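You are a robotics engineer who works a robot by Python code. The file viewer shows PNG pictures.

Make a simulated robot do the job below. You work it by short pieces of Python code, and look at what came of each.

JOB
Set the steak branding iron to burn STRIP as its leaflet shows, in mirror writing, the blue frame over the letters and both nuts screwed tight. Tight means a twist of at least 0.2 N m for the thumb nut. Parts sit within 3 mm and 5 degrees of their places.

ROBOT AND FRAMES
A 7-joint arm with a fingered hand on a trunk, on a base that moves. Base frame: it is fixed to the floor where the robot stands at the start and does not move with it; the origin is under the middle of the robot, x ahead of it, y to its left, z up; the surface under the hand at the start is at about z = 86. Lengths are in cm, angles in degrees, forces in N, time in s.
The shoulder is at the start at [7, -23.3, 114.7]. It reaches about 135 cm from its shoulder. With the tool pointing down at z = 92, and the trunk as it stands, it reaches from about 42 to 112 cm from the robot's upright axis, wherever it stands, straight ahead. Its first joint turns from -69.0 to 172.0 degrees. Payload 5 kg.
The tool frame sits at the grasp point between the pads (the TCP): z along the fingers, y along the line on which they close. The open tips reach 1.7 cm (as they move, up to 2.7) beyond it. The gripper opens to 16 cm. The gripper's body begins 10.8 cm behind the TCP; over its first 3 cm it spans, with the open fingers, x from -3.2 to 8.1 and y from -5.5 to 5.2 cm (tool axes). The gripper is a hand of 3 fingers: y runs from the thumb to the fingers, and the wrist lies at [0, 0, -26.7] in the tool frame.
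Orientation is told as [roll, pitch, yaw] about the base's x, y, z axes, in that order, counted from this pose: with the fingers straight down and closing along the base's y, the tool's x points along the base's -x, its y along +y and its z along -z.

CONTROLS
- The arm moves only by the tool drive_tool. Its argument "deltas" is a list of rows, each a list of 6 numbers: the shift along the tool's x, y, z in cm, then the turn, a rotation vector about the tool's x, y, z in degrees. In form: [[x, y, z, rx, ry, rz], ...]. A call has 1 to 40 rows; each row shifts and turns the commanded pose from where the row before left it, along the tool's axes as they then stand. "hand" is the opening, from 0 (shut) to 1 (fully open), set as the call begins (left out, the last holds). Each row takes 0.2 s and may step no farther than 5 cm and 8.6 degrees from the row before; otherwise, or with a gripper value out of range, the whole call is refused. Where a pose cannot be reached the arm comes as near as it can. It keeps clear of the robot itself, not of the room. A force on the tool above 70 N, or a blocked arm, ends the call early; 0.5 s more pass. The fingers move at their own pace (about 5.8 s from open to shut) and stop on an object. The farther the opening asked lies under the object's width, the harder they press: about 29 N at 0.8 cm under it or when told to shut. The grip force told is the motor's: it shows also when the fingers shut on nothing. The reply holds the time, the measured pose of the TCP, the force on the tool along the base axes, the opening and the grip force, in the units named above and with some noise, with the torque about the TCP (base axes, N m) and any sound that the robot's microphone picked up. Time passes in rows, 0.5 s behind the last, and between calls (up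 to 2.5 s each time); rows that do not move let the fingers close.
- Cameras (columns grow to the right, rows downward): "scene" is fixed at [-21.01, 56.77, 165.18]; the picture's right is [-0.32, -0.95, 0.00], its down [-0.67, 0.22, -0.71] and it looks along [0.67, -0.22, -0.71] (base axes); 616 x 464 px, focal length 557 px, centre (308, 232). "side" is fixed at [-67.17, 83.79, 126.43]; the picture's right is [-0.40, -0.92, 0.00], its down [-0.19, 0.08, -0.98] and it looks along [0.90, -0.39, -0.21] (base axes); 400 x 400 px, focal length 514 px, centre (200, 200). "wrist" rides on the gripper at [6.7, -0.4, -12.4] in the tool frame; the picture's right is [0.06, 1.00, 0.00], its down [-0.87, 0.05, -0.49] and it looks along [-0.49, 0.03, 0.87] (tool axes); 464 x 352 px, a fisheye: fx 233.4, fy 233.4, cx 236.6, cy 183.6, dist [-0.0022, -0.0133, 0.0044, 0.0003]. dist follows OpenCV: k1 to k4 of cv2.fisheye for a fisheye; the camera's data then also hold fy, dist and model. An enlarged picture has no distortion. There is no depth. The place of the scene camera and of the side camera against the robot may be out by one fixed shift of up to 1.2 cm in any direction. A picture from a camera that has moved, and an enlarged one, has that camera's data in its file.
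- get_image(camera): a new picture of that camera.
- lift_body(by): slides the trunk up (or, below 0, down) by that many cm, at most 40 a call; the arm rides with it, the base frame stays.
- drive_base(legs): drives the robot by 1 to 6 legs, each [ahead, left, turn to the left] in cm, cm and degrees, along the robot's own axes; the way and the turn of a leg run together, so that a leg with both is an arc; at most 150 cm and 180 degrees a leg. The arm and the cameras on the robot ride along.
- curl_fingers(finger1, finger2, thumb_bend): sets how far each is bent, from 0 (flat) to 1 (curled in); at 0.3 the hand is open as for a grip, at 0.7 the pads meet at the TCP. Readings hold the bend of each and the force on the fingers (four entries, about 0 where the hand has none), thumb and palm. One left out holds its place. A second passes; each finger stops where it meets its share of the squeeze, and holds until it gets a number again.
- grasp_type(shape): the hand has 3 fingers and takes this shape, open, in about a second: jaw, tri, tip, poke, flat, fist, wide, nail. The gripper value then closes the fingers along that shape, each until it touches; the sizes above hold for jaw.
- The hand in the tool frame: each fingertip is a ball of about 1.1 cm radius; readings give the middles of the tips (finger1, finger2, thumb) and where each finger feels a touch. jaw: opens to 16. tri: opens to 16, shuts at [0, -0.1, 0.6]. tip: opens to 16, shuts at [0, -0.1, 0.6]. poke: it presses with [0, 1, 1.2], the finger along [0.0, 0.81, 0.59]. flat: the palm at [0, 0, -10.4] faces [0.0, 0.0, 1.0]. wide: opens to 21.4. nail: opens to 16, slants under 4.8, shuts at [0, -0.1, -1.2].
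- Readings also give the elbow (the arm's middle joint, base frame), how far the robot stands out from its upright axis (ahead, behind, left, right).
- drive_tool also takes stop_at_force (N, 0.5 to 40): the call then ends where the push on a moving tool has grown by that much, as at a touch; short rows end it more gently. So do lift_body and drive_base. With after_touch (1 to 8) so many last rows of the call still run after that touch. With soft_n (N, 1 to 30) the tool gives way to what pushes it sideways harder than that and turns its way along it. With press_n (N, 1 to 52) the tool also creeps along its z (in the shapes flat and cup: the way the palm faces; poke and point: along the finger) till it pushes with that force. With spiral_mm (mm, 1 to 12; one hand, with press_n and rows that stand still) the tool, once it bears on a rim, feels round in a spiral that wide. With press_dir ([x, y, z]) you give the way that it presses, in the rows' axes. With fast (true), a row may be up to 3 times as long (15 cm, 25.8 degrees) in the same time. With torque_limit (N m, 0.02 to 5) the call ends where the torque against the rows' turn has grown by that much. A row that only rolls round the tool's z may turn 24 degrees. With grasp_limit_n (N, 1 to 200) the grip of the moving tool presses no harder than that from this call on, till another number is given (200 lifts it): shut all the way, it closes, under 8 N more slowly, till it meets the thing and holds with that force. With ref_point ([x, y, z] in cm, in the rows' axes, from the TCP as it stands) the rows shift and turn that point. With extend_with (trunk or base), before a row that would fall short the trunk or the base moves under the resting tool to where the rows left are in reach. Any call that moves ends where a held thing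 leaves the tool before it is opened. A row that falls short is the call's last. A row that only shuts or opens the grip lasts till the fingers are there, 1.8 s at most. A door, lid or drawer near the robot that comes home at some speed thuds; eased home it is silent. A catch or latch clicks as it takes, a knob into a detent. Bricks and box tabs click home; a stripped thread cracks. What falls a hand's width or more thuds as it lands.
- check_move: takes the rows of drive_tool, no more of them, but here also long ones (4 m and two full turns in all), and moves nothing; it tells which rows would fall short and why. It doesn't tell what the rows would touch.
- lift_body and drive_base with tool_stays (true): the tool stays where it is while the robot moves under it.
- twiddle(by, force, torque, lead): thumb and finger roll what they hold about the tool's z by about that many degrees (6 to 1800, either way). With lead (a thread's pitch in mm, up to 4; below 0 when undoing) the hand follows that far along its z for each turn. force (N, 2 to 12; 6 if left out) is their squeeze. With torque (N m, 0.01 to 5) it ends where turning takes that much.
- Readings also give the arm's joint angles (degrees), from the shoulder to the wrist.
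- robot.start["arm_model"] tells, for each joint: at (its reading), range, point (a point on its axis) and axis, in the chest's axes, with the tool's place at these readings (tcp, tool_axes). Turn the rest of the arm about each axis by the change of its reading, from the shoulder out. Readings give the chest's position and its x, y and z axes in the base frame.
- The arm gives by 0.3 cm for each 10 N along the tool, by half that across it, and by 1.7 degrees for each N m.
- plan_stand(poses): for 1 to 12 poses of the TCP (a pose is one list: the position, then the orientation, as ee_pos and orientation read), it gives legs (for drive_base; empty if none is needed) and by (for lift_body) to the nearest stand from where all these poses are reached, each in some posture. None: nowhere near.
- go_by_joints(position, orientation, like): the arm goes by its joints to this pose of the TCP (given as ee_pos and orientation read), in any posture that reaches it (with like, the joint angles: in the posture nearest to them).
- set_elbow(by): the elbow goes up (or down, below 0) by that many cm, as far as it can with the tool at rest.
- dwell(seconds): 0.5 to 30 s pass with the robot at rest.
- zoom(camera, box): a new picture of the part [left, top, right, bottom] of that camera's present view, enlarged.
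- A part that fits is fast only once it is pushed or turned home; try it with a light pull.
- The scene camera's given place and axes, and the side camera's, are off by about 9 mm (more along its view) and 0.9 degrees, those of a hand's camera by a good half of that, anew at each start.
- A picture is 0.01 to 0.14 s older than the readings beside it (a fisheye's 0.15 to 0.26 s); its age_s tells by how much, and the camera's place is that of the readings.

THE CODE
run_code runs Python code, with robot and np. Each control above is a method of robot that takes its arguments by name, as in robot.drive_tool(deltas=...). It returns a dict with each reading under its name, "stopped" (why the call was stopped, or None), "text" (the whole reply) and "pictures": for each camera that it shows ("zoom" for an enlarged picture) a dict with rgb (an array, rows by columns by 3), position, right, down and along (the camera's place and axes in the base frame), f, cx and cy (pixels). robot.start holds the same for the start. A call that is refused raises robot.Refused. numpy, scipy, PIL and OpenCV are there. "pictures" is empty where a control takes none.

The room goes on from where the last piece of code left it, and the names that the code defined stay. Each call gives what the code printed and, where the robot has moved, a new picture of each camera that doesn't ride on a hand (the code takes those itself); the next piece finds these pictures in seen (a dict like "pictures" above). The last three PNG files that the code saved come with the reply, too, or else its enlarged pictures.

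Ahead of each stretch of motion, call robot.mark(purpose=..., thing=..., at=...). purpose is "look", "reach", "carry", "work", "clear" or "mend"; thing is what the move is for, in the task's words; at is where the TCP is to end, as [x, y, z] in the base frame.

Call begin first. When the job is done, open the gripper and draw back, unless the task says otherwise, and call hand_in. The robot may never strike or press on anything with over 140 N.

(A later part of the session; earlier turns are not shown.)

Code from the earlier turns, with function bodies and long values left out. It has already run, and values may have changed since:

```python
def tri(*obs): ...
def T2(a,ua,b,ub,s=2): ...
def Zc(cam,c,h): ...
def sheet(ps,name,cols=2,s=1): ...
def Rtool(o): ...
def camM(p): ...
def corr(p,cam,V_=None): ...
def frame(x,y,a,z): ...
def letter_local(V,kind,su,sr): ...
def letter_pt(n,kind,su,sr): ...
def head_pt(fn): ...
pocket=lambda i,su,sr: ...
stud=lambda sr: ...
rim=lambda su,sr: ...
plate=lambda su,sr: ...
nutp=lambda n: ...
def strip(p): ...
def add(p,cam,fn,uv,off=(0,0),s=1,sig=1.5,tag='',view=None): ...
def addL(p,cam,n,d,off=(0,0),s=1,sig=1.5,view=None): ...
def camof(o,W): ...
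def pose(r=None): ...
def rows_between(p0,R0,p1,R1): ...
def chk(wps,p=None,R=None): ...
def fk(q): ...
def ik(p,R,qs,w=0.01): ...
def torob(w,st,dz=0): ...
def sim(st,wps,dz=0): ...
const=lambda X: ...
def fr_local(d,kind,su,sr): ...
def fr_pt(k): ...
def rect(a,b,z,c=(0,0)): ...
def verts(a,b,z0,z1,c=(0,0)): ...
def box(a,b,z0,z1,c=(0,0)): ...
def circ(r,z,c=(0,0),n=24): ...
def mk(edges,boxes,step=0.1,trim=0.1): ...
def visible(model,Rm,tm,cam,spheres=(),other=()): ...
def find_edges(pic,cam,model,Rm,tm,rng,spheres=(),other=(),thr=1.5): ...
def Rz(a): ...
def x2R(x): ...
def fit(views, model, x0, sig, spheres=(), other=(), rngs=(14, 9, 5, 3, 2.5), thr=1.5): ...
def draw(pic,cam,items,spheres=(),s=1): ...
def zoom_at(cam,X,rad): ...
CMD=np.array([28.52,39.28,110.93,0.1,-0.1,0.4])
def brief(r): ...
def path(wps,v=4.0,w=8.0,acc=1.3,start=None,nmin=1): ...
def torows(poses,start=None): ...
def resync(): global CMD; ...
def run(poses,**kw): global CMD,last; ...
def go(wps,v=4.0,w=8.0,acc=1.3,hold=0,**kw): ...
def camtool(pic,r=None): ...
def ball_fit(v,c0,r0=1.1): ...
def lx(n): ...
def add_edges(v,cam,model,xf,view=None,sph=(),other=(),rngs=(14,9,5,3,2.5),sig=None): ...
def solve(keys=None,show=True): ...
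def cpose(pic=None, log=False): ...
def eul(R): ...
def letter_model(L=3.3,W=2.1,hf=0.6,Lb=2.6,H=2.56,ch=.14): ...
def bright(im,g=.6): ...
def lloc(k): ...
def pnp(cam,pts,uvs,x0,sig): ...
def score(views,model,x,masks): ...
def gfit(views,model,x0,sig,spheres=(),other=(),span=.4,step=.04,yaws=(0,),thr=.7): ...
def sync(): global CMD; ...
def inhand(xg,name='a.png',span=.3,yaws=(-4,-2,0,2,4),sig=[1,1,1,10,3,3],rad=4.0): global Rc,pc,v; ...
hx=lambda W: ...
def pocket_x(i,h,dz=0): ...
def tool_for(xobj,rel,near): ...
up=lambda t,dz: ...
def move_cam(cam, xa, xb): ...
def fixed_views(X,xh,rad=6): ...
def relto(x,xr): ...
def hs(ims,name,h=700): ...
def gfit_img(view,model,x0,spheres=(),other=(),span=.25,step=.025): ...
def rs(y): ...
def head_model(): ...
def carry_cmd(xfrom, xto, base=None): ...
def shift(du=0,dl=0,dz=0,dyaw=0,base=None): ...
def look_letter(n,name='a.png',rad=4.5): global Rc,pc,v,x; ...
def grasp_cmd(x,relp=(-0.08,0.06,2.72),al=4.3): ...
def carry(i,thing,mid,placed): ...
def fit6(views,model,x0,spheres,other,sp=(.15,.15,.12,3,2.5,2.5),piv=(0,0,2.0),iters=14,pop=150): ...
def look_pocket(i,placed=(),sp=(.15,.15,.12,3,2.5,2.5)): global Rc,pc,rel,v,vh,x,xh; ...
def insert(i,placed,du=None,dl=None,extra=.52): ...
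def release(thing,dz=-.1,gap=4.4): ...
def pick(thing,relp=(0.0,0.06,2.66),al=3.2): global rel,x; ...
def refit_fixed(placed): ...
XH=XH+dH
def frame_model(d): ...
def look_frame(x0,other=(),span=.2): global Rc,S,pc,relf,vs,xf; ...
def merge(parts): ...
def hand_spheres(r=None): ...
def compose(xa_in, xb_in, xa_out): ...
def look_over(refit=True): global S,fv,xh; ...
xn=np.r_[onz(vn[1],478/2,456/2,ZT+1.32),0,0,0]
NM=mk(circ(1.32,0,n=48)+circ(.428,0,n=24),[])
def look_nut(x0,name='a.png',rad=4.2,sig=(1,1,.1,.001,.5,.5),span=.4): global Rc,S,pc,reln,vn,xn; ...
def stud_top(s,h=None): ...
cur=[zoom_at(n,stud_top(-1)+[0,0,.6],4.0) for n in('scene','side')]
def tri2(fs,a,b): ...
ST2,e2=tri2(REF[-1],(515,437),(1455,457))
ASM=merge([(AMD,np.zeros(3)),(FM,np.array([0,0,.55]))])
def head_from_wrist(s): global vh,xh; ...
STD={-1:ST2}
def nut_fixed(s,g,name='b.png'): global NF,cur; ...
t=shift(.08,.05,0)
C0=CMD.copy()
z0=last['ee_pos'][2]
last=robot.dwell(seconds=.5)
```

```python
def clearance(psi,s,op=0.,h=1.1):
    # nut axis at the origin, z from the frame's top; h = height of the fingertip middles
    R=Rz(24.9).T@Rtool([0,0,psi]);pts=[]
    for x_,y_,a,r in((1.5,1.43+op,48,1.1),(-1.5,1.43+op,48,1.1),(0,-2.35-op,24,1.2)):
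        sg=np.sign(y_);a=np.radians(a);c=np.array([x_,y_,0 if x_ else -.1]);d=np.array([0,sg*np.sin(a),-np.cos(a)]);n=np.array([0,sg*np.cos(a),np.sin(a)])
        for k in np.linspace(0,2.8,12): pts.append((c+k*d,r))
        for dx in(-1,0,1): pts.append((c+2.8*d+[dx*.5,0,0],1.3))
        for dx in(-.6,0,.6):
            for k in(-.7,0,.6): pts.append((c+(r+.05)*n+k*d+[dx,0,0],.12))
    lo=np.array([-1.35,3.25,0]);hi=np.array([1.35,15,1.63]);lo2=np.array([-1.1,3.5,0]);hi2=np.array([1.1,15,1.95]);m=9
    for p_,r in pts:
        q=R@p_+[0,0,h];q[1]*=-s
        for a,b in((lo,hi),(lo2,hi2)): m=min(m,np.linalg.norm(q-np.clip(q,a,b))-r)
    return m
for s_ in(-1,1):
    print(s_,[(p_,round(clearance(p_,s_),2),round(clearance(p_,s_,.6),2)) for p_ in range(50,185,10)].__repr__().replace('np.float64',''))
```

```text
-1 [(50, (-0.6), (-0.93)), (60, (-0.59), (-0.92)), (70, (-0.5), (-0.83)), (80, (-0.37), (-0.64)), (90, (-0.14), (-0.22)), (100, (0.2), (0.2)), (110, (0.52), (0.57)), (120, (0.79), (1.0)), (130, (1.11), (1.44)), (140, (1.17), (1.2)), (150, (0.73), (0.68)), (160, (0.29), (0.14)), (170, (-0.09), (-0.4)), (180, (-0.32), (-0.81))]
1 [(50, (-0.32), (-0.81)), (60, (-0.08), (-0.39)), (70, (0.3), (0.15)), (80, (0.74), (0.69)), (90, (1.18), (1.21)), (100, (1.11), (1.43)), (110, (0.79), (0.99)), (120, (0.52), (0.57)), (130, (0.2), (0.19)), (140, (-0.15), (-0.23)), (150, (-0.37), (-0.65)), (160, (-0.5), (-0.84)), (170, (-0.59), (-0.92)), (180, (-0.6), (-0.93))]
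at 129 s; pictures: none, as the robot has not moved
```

```python
robot.mark(purpose='work',thing='screw the thumb nut down the far stud',at=[51.7,-0.75,91.85])
last=robot.twiddle(by=22,lead=1.25);print(last['text']);resync()
look_nut(None,sig=(1,1,.2,.001,4,4),span=.4)
nut_fixed(-1,NF[:3])
```

```text
clock: 132.3
ee_pos: [51.74, -0.7, 92.38]
orientation: [-0.2, 0.0, 112.8]
wrist_force: [0.2, -0.2, -0.4]
mean force: [0.49, -0.81, 0.07]
wrist_torque: [0.0, 0.01, 0.03]
finger_gap: 2.25
grip_force: 0.0
shape: tip
bend: [0.63, 0.64, 0.64]
finger forces: [0.1, 0.0, 0.1, 0.0, 0.0, 0.0]
fingertips: [[1.53, 2.3, 0.73], [-1.42, 2.17, 0.68], [-0.01, -2.4, 0.49]]
joint angles: [139.2, 67.0, -129.6, 131.9, -83.5, 17.1, -25.9]
elbow: [40.97, -42.19, 131.66]
trunk travel left (down, up): [-53.7, 40.3]
robot x, y, heading: [-14.87, 12.04, 27.5]
stands out: [61.3, 28.0, 28.0, 84.0]
chest position: [-14.6, 11.76, 114.79]
chest axes: [[0.8874, 0.461, -0.0028], [-0.4609, 0.8874, 0.0054], [0.005, -0.0035, 1.0]]
fingers rolled: 22.0
strokes: 1
nut [ 51.346  -1.124  91.993 -22.154  -0.029  -0.359] 71 0.24 [0.032 0.051 0.116 0.001 1.785 1.934] in tool [0.151 0.438 0.345] tool [51.69  -0.817 92.341] [ -0.17   -0.172 112.821]
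fixed: nut top - stud top [-0.025  0.038  0.531] tilt [-0.3   -0.302] 98 0.26 [ 0.027  0.022  0.023 10.     0.762  0.84 ]
at 132 s; pictures: scene, side, a.png, b.png
```

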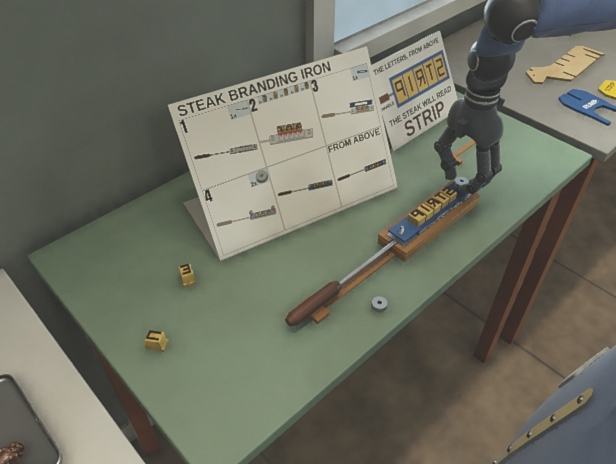

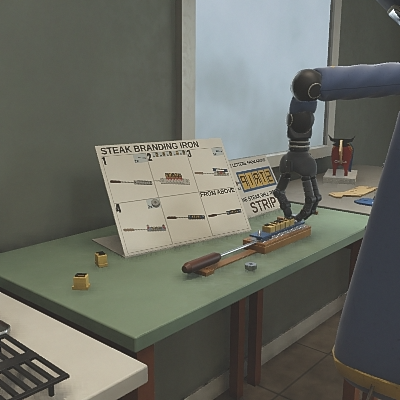

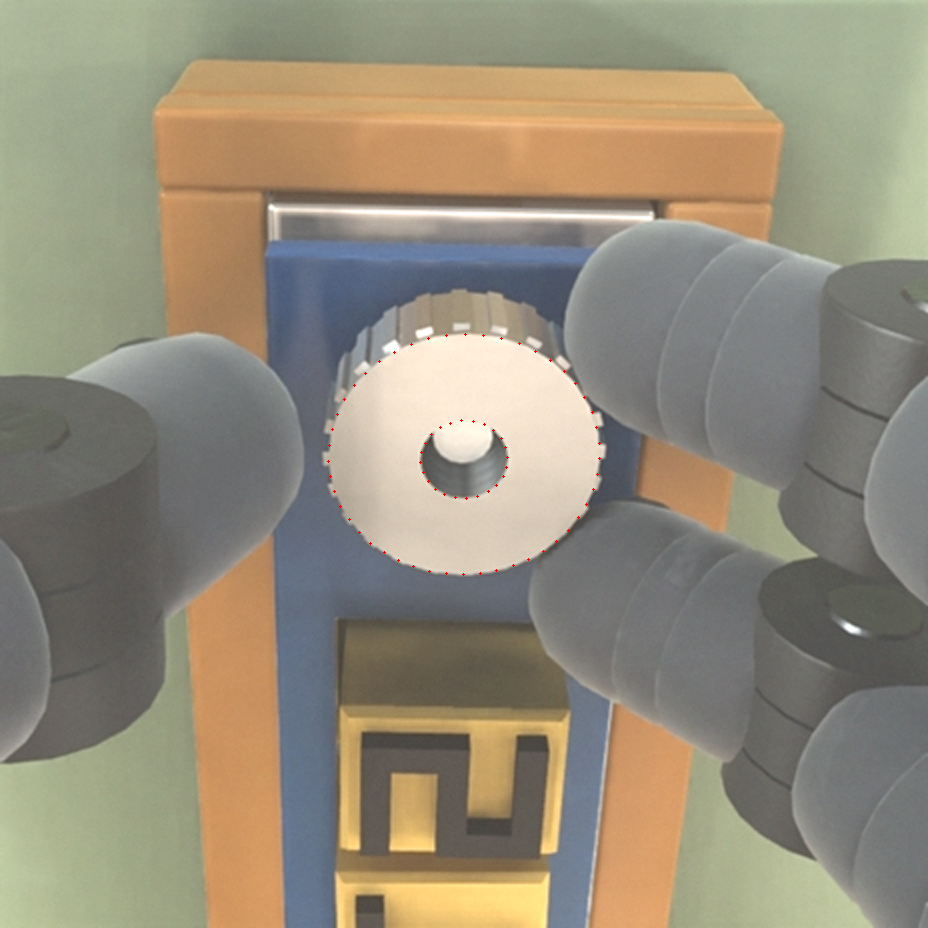

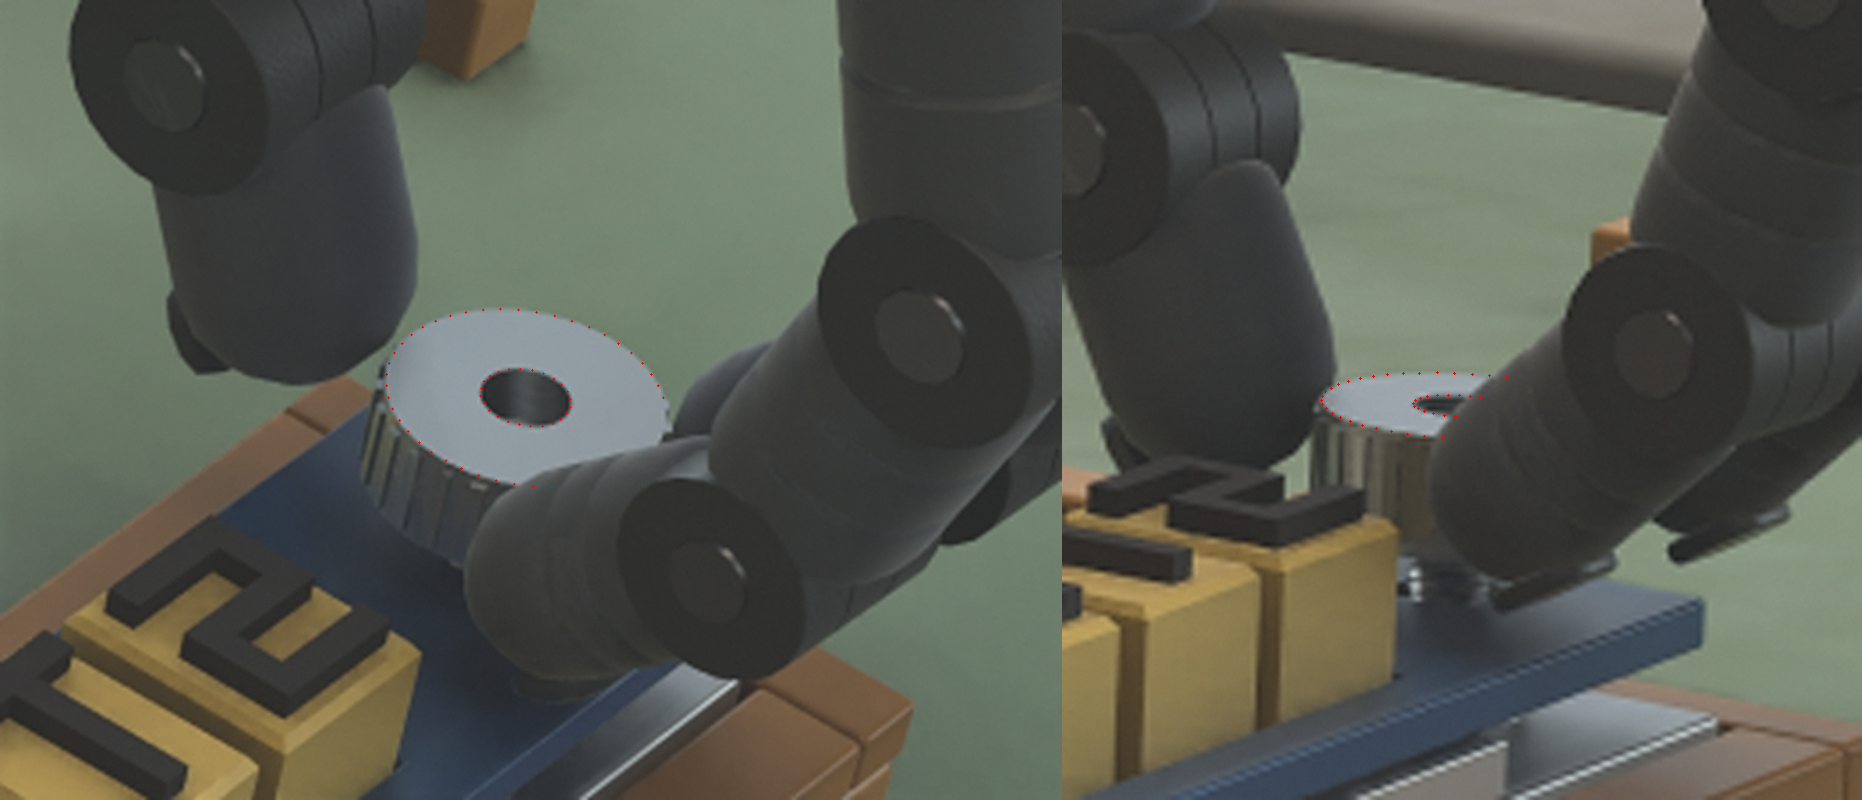

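```python
REFP=[0.03,0.38,0.0]
def roll(a,fr=(.18,.32,.32,.18)): return [[0,0,0,0,0,float(a*f)] for f in fr]
def one(r,tag): print(tag,r['clock'],r['ee_pos'],r['orientation'],'F',r['wrist_force'],'Tz',r['wrist_torque'][2],'gap',r['finger_gap'],'ff',r['finger forces'],r['stopped'] or '',[ (k,v) for k,v in r.items() if 'sound' in k or 'heard' in k] or '')
def back(to,d=(0,0,0),gap=2.7):
    global last
    a=last['orientation'][2]-to
    last=robot.drive_tool(deltas=[[float(d[0]),float(d[1]),float(d[2]),0,0,0]]*1+([[0]*6] if last['grip_force']>1 else [])+roll(a),hand=gap/16,ref_point=REFP);one(last,' back');resync()
def turn(a,grip=9,tl=.12):
    global last,TURNED
    y0=last['orientation'][2]
    last=robot.drive_tool(deltas=[[0]*6]+roll(a),hand=0,grasp_limit_n=grip,torque_limit=tl,ref_point=REFP);one(last,' turn');resync();TURNED+=y0-last['orientation'][2]
TURNED=22
back(156,(.075,.05,0))
look_nut(np.r_[xn[:3],0,0,0],sig=(1,1,.1,.001,.5,.5),span=.4,name='c.png')
if not last['stopped']:
    turn(54)
    look_nut(np.r_[xn[:3],0,0,0],sig=(1,1,.1,.001,.5,.5),span=.4);nut_fixed(-1,NF[:3])
```

```text
back 134.0 [51.48, -0.63, 92.31] [0.0, 0.1, 156.4] F [0.8, -0.2, -0.3] Tz 0.04 gap 2.43 ff [0.0, 0.0, 0.0, 0.0, 0.1, 0.0]  
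nut [51.357 -1.064 92.047 -0.     0.025  0.073] 69 0.18 [0.035 0.015 0.071 0.001 0.489 0.481] in tool [0.11  0.332 0.362] tool [51.389 -0.715 92.409] [  0.04    0.095 156.422]
 turn 136.0 [51.71, -0.9, 92.33] [-0.3, 0.0, 102.1] F [-2.1, 4.1, -0.4] Tz 0.05 gap 1.29 ff [6.0, 5.5, 0.0, 0.0, 8.9, 0.1]  
nut [51.381 -1.134 92.009  0.    -0.055 -0.023] 57 0.38 [0.018 0.039 0.076 0.001 0.484 0.494] in tool [0.16  0.384 0.249] tool [51.723 -0.898 92.259] [ -0.275  -0.004 101.978]
fixed: nut top - stud top [-0.054  0.05   0.525] tilt [-0.344 -0.281] 39 0.11 [ 0.068  0.052  0.069 10.     1.452  1.936]
at 136 s; pictures: scene, side, c.png, a.png, b.png
```

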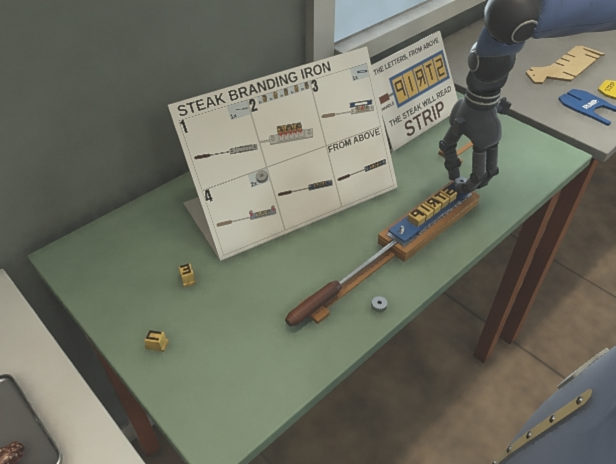

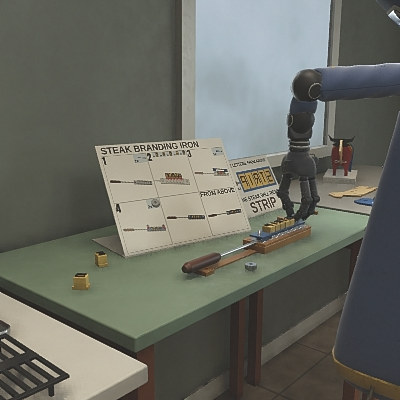

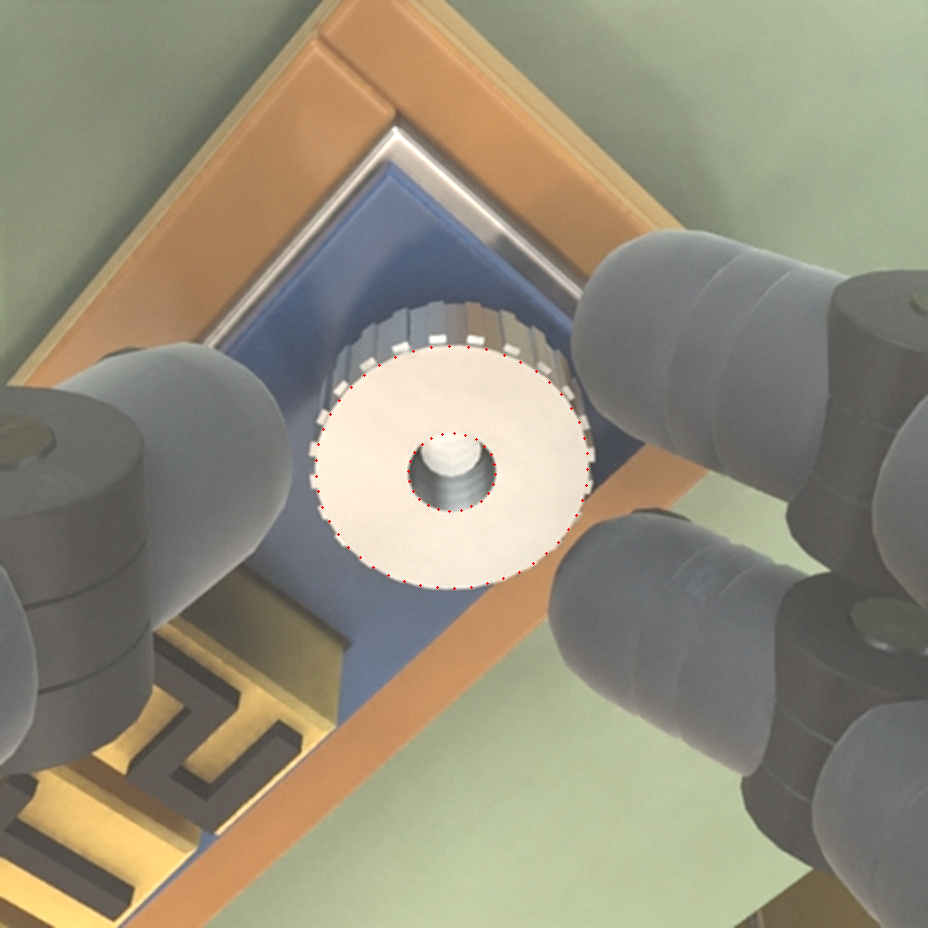

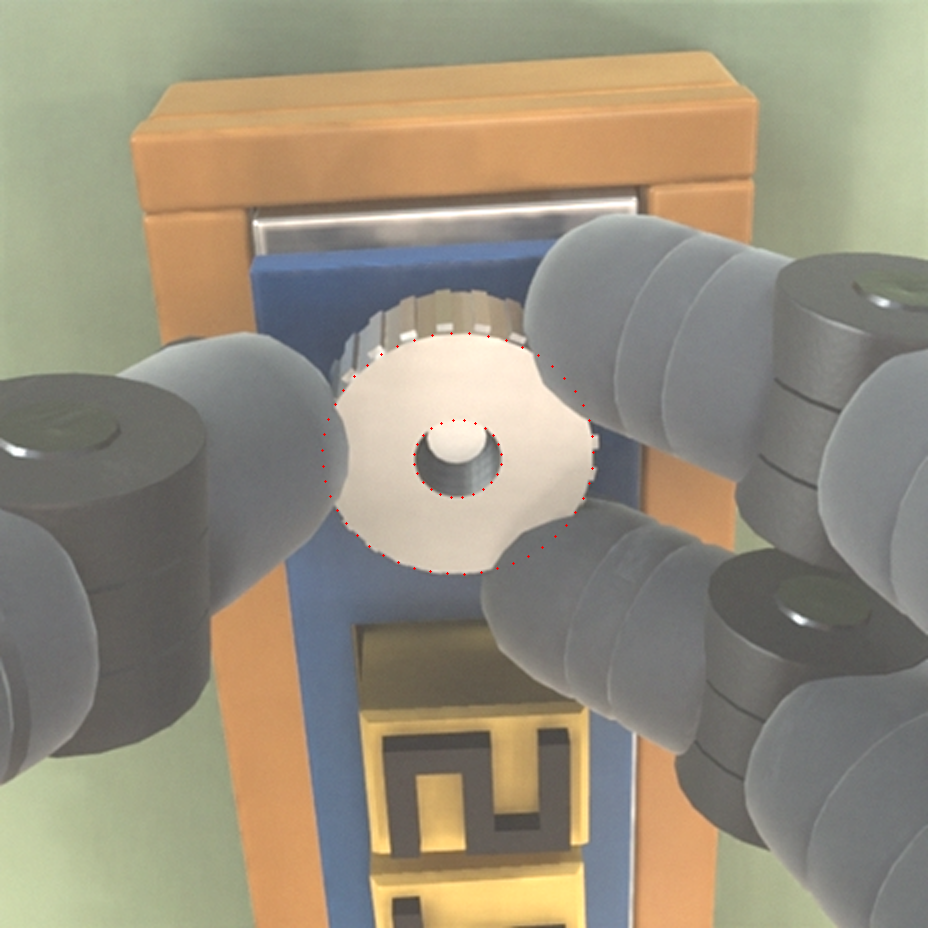

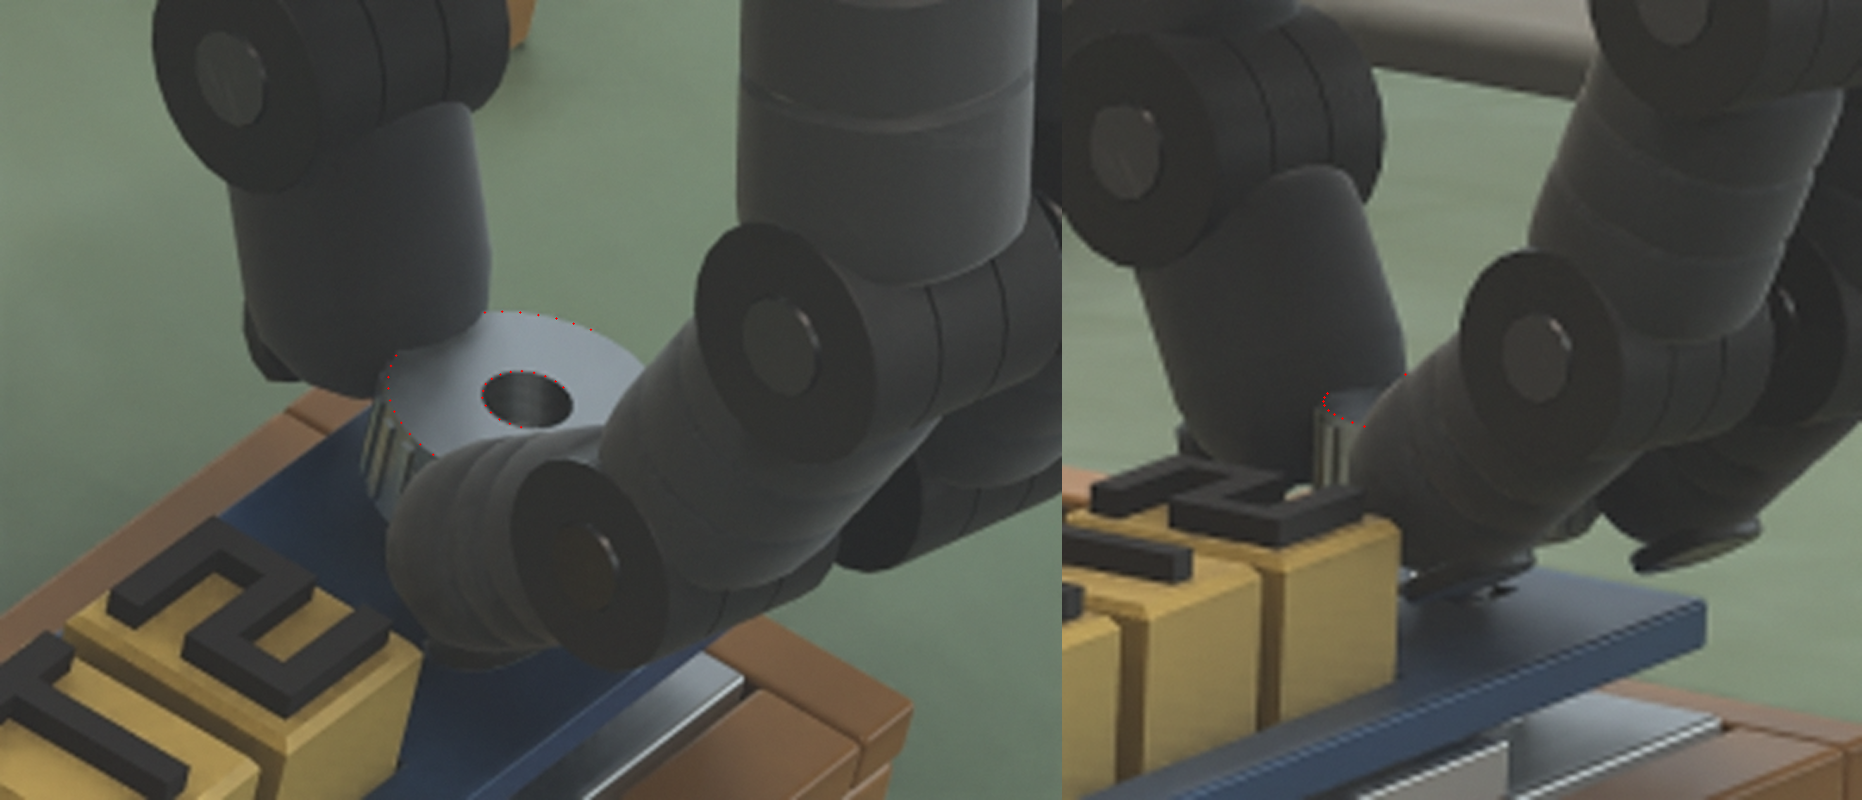

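```python
def strokes(n,hi,a=54,dz=.016,grip=8.5,tl=.12):
    for k in range(n):
        back(hi,(0,0,dz))
        if last['stopped']: return
        turn(a,grip,tl)
        if last['stopped'] or np.linalg.norm(last['wrist_force'])>10: return
strokes(6,156)
print(TURNED);look_nut(np.r_[xn[:3],0,0,0]-[0,0,.1,0,0,0],sig=(1,1,.1,.001,.5,.5),span=.4);nut_fixed(-1,NF[:3]-[0,0,.1])
```

```text
back 139.3 [51.7, -0.74, 92.31] [-0.1, -0.1, 156.0] F [-0.1, -0.8, 0.2] Tz -0.01 gap 2.71 ff [0.1, 0.1, 0.0, 0.1, 0.0, 0.0]  
 turn 141.6 [51.75, -0.7, 92.32] [0.0, 0.2, 102.1] F [-1.9, 1.0, 0.4] Tz 0.02 gap 1.55 ff [4.4, 4.6, 0.0, 0.1, 6.7, 0.1]  
 back 144.1 [51.58, -0.62, 92.25] [0.1, 0.1, 155.8] F [1.1, 0.0, 0.3] Tz 0.0 gap 2.53 ff [0.0, 0.0, 0.0, 0.1, 0.0, 0.0]  
 turn 146.1 [51.67, -0.86, 92.28] [0.0, -0.1, 101.7] F [-1.2, 2.5, -1.0] Tz 0.02 gap 1.58 ff [3.5, 5.0, 0.1, 0.0, 6.6, 0.0]  
 back 148.6 [51.49, -0.8, 92.39] [0.2, -0.1, 156.3] F [-0.2, 0.1, 0.2] Tz -0.01 gap 2.5 ff [0.0, 0.0, 0.1, 0.0, 0.0, 0.0]  
 turn 150.7 [51.64, -0.99, 92.29] [0.0, 0.0, 102.0] F [-1.5, 0.2, -0.6] Tz 0.0 gap 1.63 ff [4.2, 4.2, 0.1, 0.1, 6.6, 0.1]  
 back 153.0 [51.59, -0.66, 92.43] [0.1, -0.1, 156.1] F [0.5, -0.4, -0.3] Tz -0.04 gap 2.59 ff [0.0, 0.0, 0.0, 0.1, 0.1, 0.1]  
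 turn 155.0 [51.76, -0.86, 92.32] [-0.2, 0.0, 102.0] F [-2.5, 3.7, 0.1] Tz 0.02 gap 1.6 ff [3.5, 5.0, 0.1, 0.1, 5.8, 0.1]  
 back 158.4 [51.43, -0.66, 92.32] [0.1, 0.0, 156.4] F [-0.2, -0.3, 0.4] Tz 0.04 gap 2.67 ff [0.1, 0.1, 0.1, 0.1, 0.0, 0.1]  
 turn 160.8 [51.8, -0.76, 92.26] [-0.1, 0.0, 102.1] F [-1.4, 4.7, -0.1] Tz 0.04 gap 1.5 ff [4.2, 4.6, 0.0, 0.1, 7.8, 0.0]  
 back 163.7 [51.6, -0.69, 92.18] [0.0, 0.0, 156.3] F [0.7, 0.4, 0.0] Tz 0.0 gap 2.54 ff [0.0, 0.0, 0.1, 0.0, 0.0, 0.1]  
 turn 165.8 [51.77, -0.85, 92.21] [0.0, -0.1, 101.9] F [-1.4, 0.2, -0.4] Tz 0.0 gap 1.47 ff [4.1, 4.7, 0.1, 0.1, 7.8, 0.0]  
401.4000000000001
nut [51.366 -1.106 91.886 -0.    -0.046 -0.012] 55 0.34 [0.02  0.041 0.078 0.001 0.484 0.494] in tool [0.07  0.41  0.248] tool [51.753 -0.953 92.134] [ -0.009  -0.014 101.914]
fixed: nut top - stud top [-0.09   0.028  0.412] tilt [-0.279 -0.242] 43 0.13 [ 0.062  0.046  0.062 10.     1.414  1.816]
at 166 s; pictures: scene, side, a.png, b.png
```

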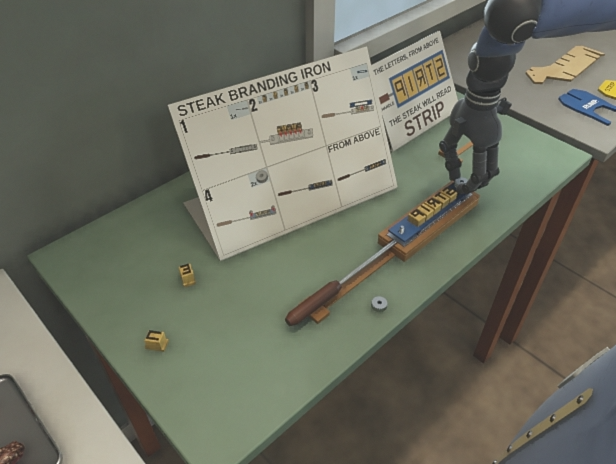

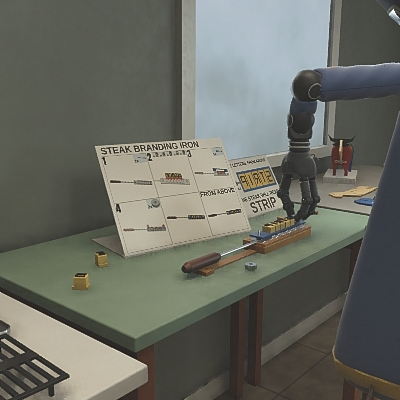

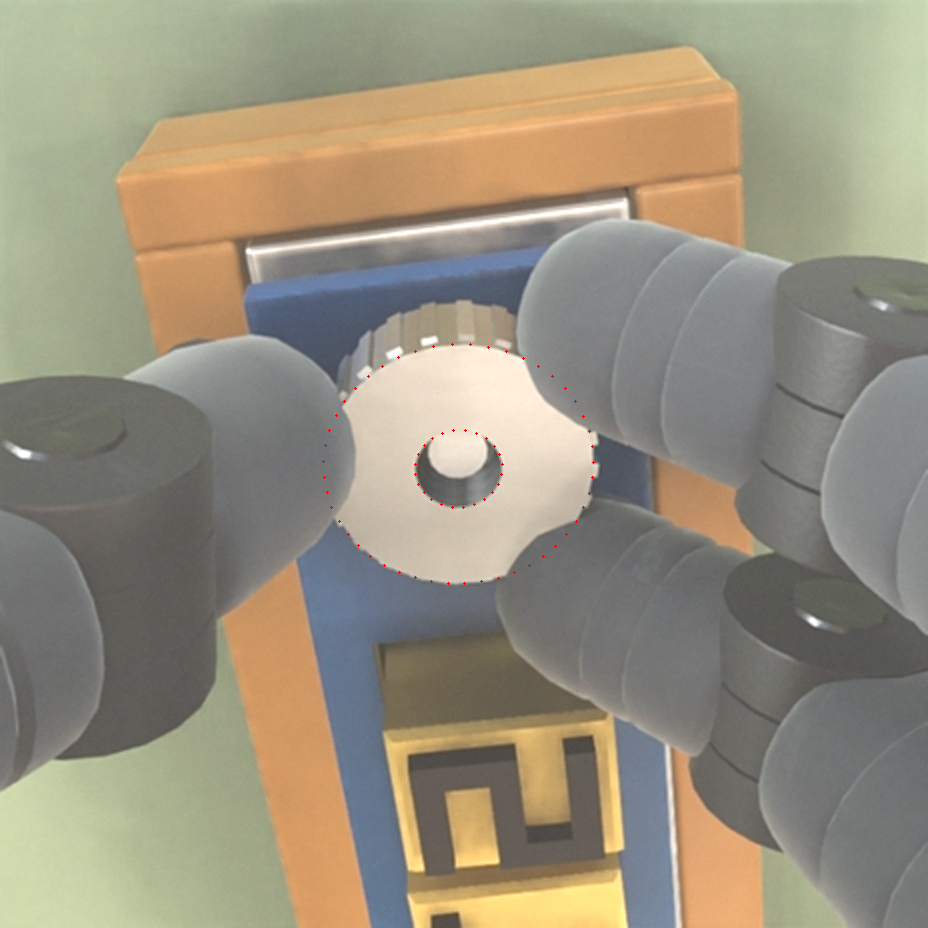

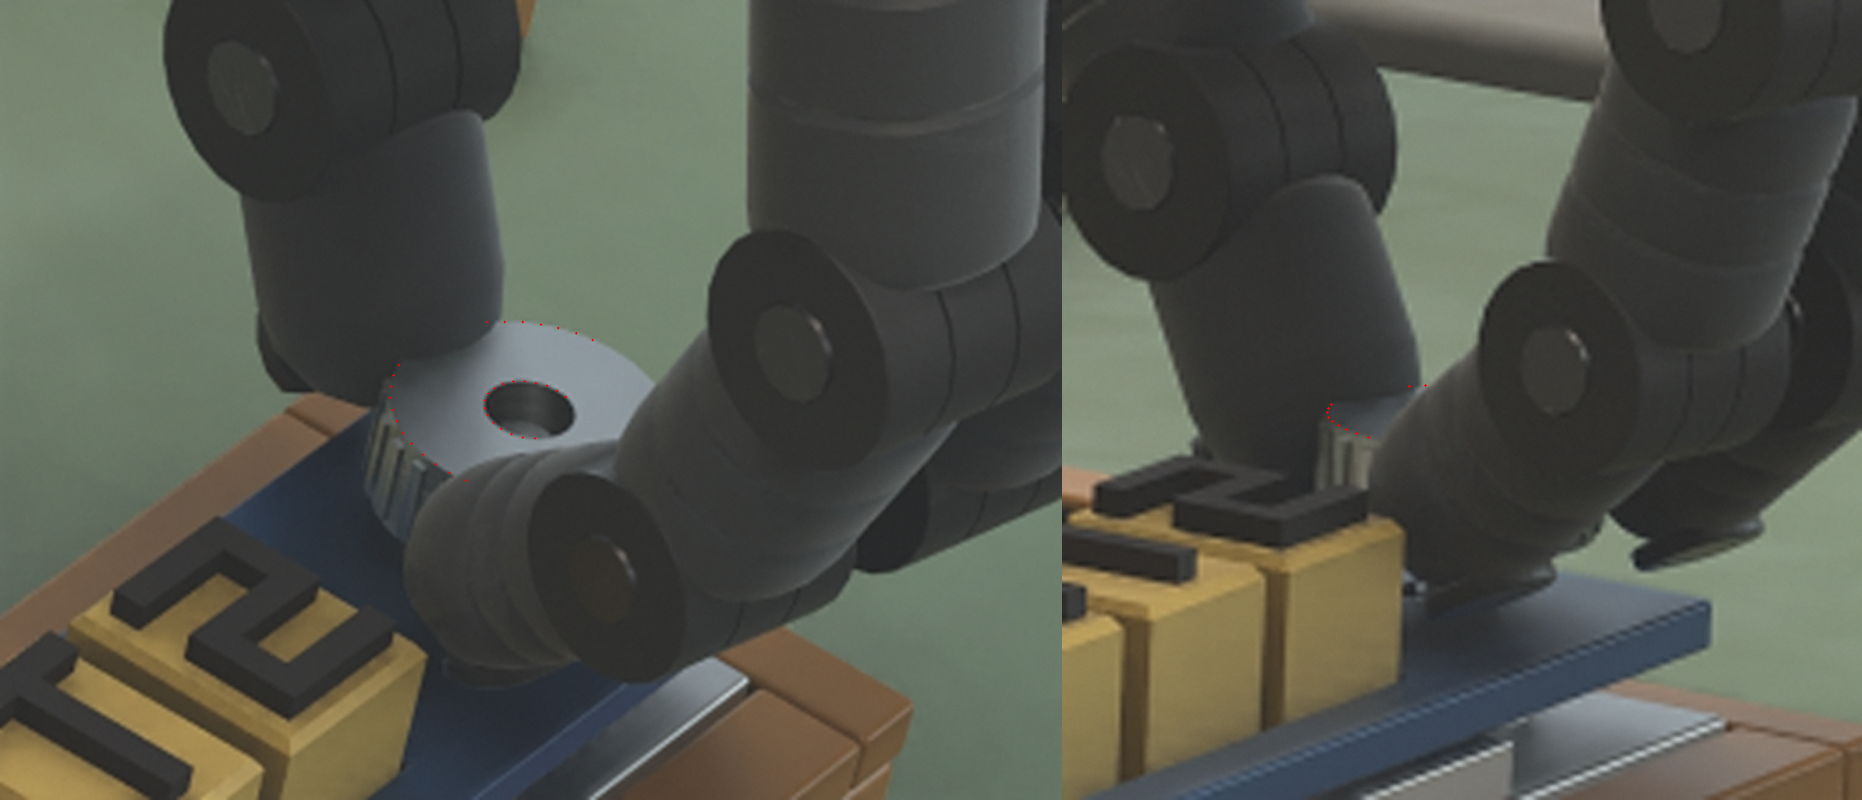

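```python
back(156,(-.05,0,.016));turn(54,8.5)
if not last['stopped']: strokes(12,156,dz=.015)
print(TURNED);look_nut(np.r_[xn[:3],0,0,0]-[0,0,.24,0,0,0],sig=(1,1,.1,.001,.5,.5),span=.4);nut_fixed(-1,NF[:3]-[0,0,.24])
```

```text
back 168.3 [51.56, -0.56, 92.25] [0.1, 0.1, 156.6] F [0.1, -0.1, -0.9] Tz 0.02 gap 2.62 ff [0.0, 0.0, 0.0, 0.0, 0.0, 0.0]  
 turn 170.3 [51.79, -0.74, 92.21] [0.1, 0.1, 102.2] F [-1.9, 0.6, 0.5] Tz 0.0 gap 1.59 ff [5.5, 3.9, 0.1, 0.0, 6.9, 0.0]  
 back 172.5 [51.41, -0.58, 92.15] [0.2, 0.0, 156.1] F [-1.2, -0.1, 0.3] Tz -0.01 gap 2.68 ff [0.0, 0.1, 0.0, 0.0, 0.0, 0.1]  
 turn 174.7 [51.7, -0.82, 92.19] [-0.1, 0.1, 101.8] F [-1.3, 0.4, -0.4] Tz 0.04 gap 1.52 ff [4.3, 4.6, 0.0, 0.1, 7.9, 0.0]  
 back 177.2 [51.47, -0.7, 92.25] [0.0, 0.0, 156.5] F [0.2, -0.3, 0.2] Tz -0.03 gap 2.42 ff [0.1, 0.0, 0.0, 0.0, 0.0, 0.0]  
 turn 179.3 [51.8, -0.93, 92.15] [0.1, 0.1, 101.9] F [-1.4, -1.8, 0.4] Tz 0.02 gap 1.53 ff [5.6, 4.6, 0.0, 0.0, 7.5, 0.0]  
 back 181.8 [51.63, -0.59, 92.08] [0.1, 0.0, 156.6] F [0.4, -0.6, 0.6] Tz -0.01 gap 2.67 ff [0.0, 0.1, 0.0, 0.1, 0.1, 0.0]  
 turn 183.9 [51.62, -0.82, 92.11] [0.2, 0.2, 102.3] F [0.0, 0.6, -0.4] Tz 0.03 gap 1.58 ff [3.5, 3.6, 0.1, 0.0, 7.6, 0.0]  
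 back 186.3 [51.46, -0.63, 92.38] [0.1, 0.1, 156.1] F [0.1, -0.2, 0.4] Tz -0.02 gap 2.53 ff [0.1, 0.1, 0.0, 0.0, 0.1, 0.0]  
 turn 188.4 [51.74, -0.97, 92.25] [-0.1, 0.1, 101.8] F [-1.8, 3.0, -0.4] Tz 0.0 gap 1.43 ff [4.7, 4.5, 0.1, 0.0, 7.5, 0.0]  
 back 191.1 [51.58, -0.73, 92.22] [0.1, 0.2, 156.2] F [-0.3, 0.9, 0.7] Tz -0.01 gap 2.62 ff [0.0, 0.1, 0.0, 0.1, 0.1, 0.1]  
 turn 193.2 [51.59, -0.91, 92.19] [0.0, 0.0, 102.2] F [1.0, 0.8, 0.1] Tz -0.01 gap 1.46 ff [3.9, 4.8, 0.0, 0.0, 8.4, 0.1]  
 back 195.7 [51.55, -0.68, 92.31] [0.0, 0.1, 156.3] F [1.2, -0.1, 0.2] Tz 0.01 gap 2.6 ff [0.1, 0.0, 0.1, 0.0, 0.0, 0.0]  
 turn 197.9 [51.78, -0.77, 92.27] [-0.2, 0.1, 102.1] F [1.1, 1.8, 0.5] Tz 0.02 gap 1.56 ff [4.0, 3.5, 0.0, 0.0, 7.9, 0.0]  
 back 200.2 [51.46, -0.59, 92.1] [-0.1, 0.2, 155.9] F [0.5, 0.0, 0.6] Tz -0.02 gap 2.6 ff [0.0, 0.0, 0.0, 0.0, 0.0, 0.0]  
 turn 202.3 [51.76, -0.83, 92.09] [0.1, 0.0, 102.1] F [0.4, -1.8, -0.8] Tz 0.03 gap 1.62 ff [5.2, 3.8, 0.1, 0.0, 6.7, 0.0]  
 back 204.9 [51.42, -0.62, 92.24] [0.1, 0.2, 155.9] F [-0.4, 0.0, -0.6] Tz -0.02 gap 2.44 ff [0.0, 0.1, 0.0, 0.0, 0.0, 0.0]  
 turn 206.9 [51.77, -0.85, 92.14] [0.0, -0.1, 101.9] F [-1.0, 3.0, 0.1] Tz 0.03 gap 1.37 ff [4.3, 4.4, 0.0, 0.0, 8.1, 0.1]  
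 back 209.4 [51.46, -0.82, 92.21] [0.1, 0.0, 156.2] F [-0.1, -0.4, 0.2] Tz -0.01 gap 2.81 ff [0.0, 0.0, 0.0, 0.0, 0.1, 0.1]  
 turn 211.4 [51.69, -0.81, 92.02] [0.1, 0.0, 102.0] F [-0.4, -0.9, 0.5] Tz 0.05 gap 1.66 ff [4.9, 3.6, 0.1, 0.0, 6.3, 0.1]  
 back 213.9 [51.48, -0.52, 92.21] [0.1, 0.1, 156.0] F [0.3, 0.2, -0.2] Tz 0.03 gap 2.57 ff [0.1, 0.0, 0.0, 0.0, 0.0, 0.0]  
 turn 215.9 [51.76, -0.89, 92.1] [-0.3, 0.0, 101.7] F [-2.4, 3.0, 0.7] Tz -0.02 gap 1.54 ff [4.7, 5.1, 0.0, 0.1, 6.6, 0.1]  
 back 218.6 [51.46, -0.57, 92.11] [0.0, 0.1, 156.5] F [0.6, 0.3, -0.3] Tz -0.02 gap 2.66 ff [0.1, 0.0, 0.0, 0.0, 0.1, 0.0]  
 turn 220.7 [51.84, -0.74, 92.06] [0.0, 0.0, 102.2] F [-1.0, 0.5, 0.8] Tz 0.0 gap 1.6 ff [4.5, 4.0, 0.1, 0.1, 6.7, 0.0]  
 back 222.9 [51.57, -0.66, 92.07] [0.0, 0.0, 156.3] F [-0.3, 0.1, 0.4] Tz 0.0 gap 2.7 ff [0.1, 0.0, 0.0, 0.0, 0.0, 0.0]  
 turn 225.0 [51.81, -0.84, 92.2] [0.0, 0.0, 102.1] F [0.1, 0.8, 0.3] Tz 0.01 gap 1.63 ff [4.0, 3.6, 0.1, 0.0, 7.2, 0.0]  
1106.3
nut [51.502 -1.115 91.623 -0.    -0.035 -0.021] 54 0.25 [0.018 0.04  0.077 0.001 0.483 0.493] in tool [0.131 0.376 0.394] tool [51.842 -0.909 92.016] [ -0.012   0.002 102.026]
fixed: nut top - stud top [-0.01   0.019  0.198] tilt [-0.528 -0.02 ] 41 0.19 [ 0.064  0.047  0.063 10.     1.466  1.92 ]
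at 225 s; pictures: scene, side, a.png, b.png
```

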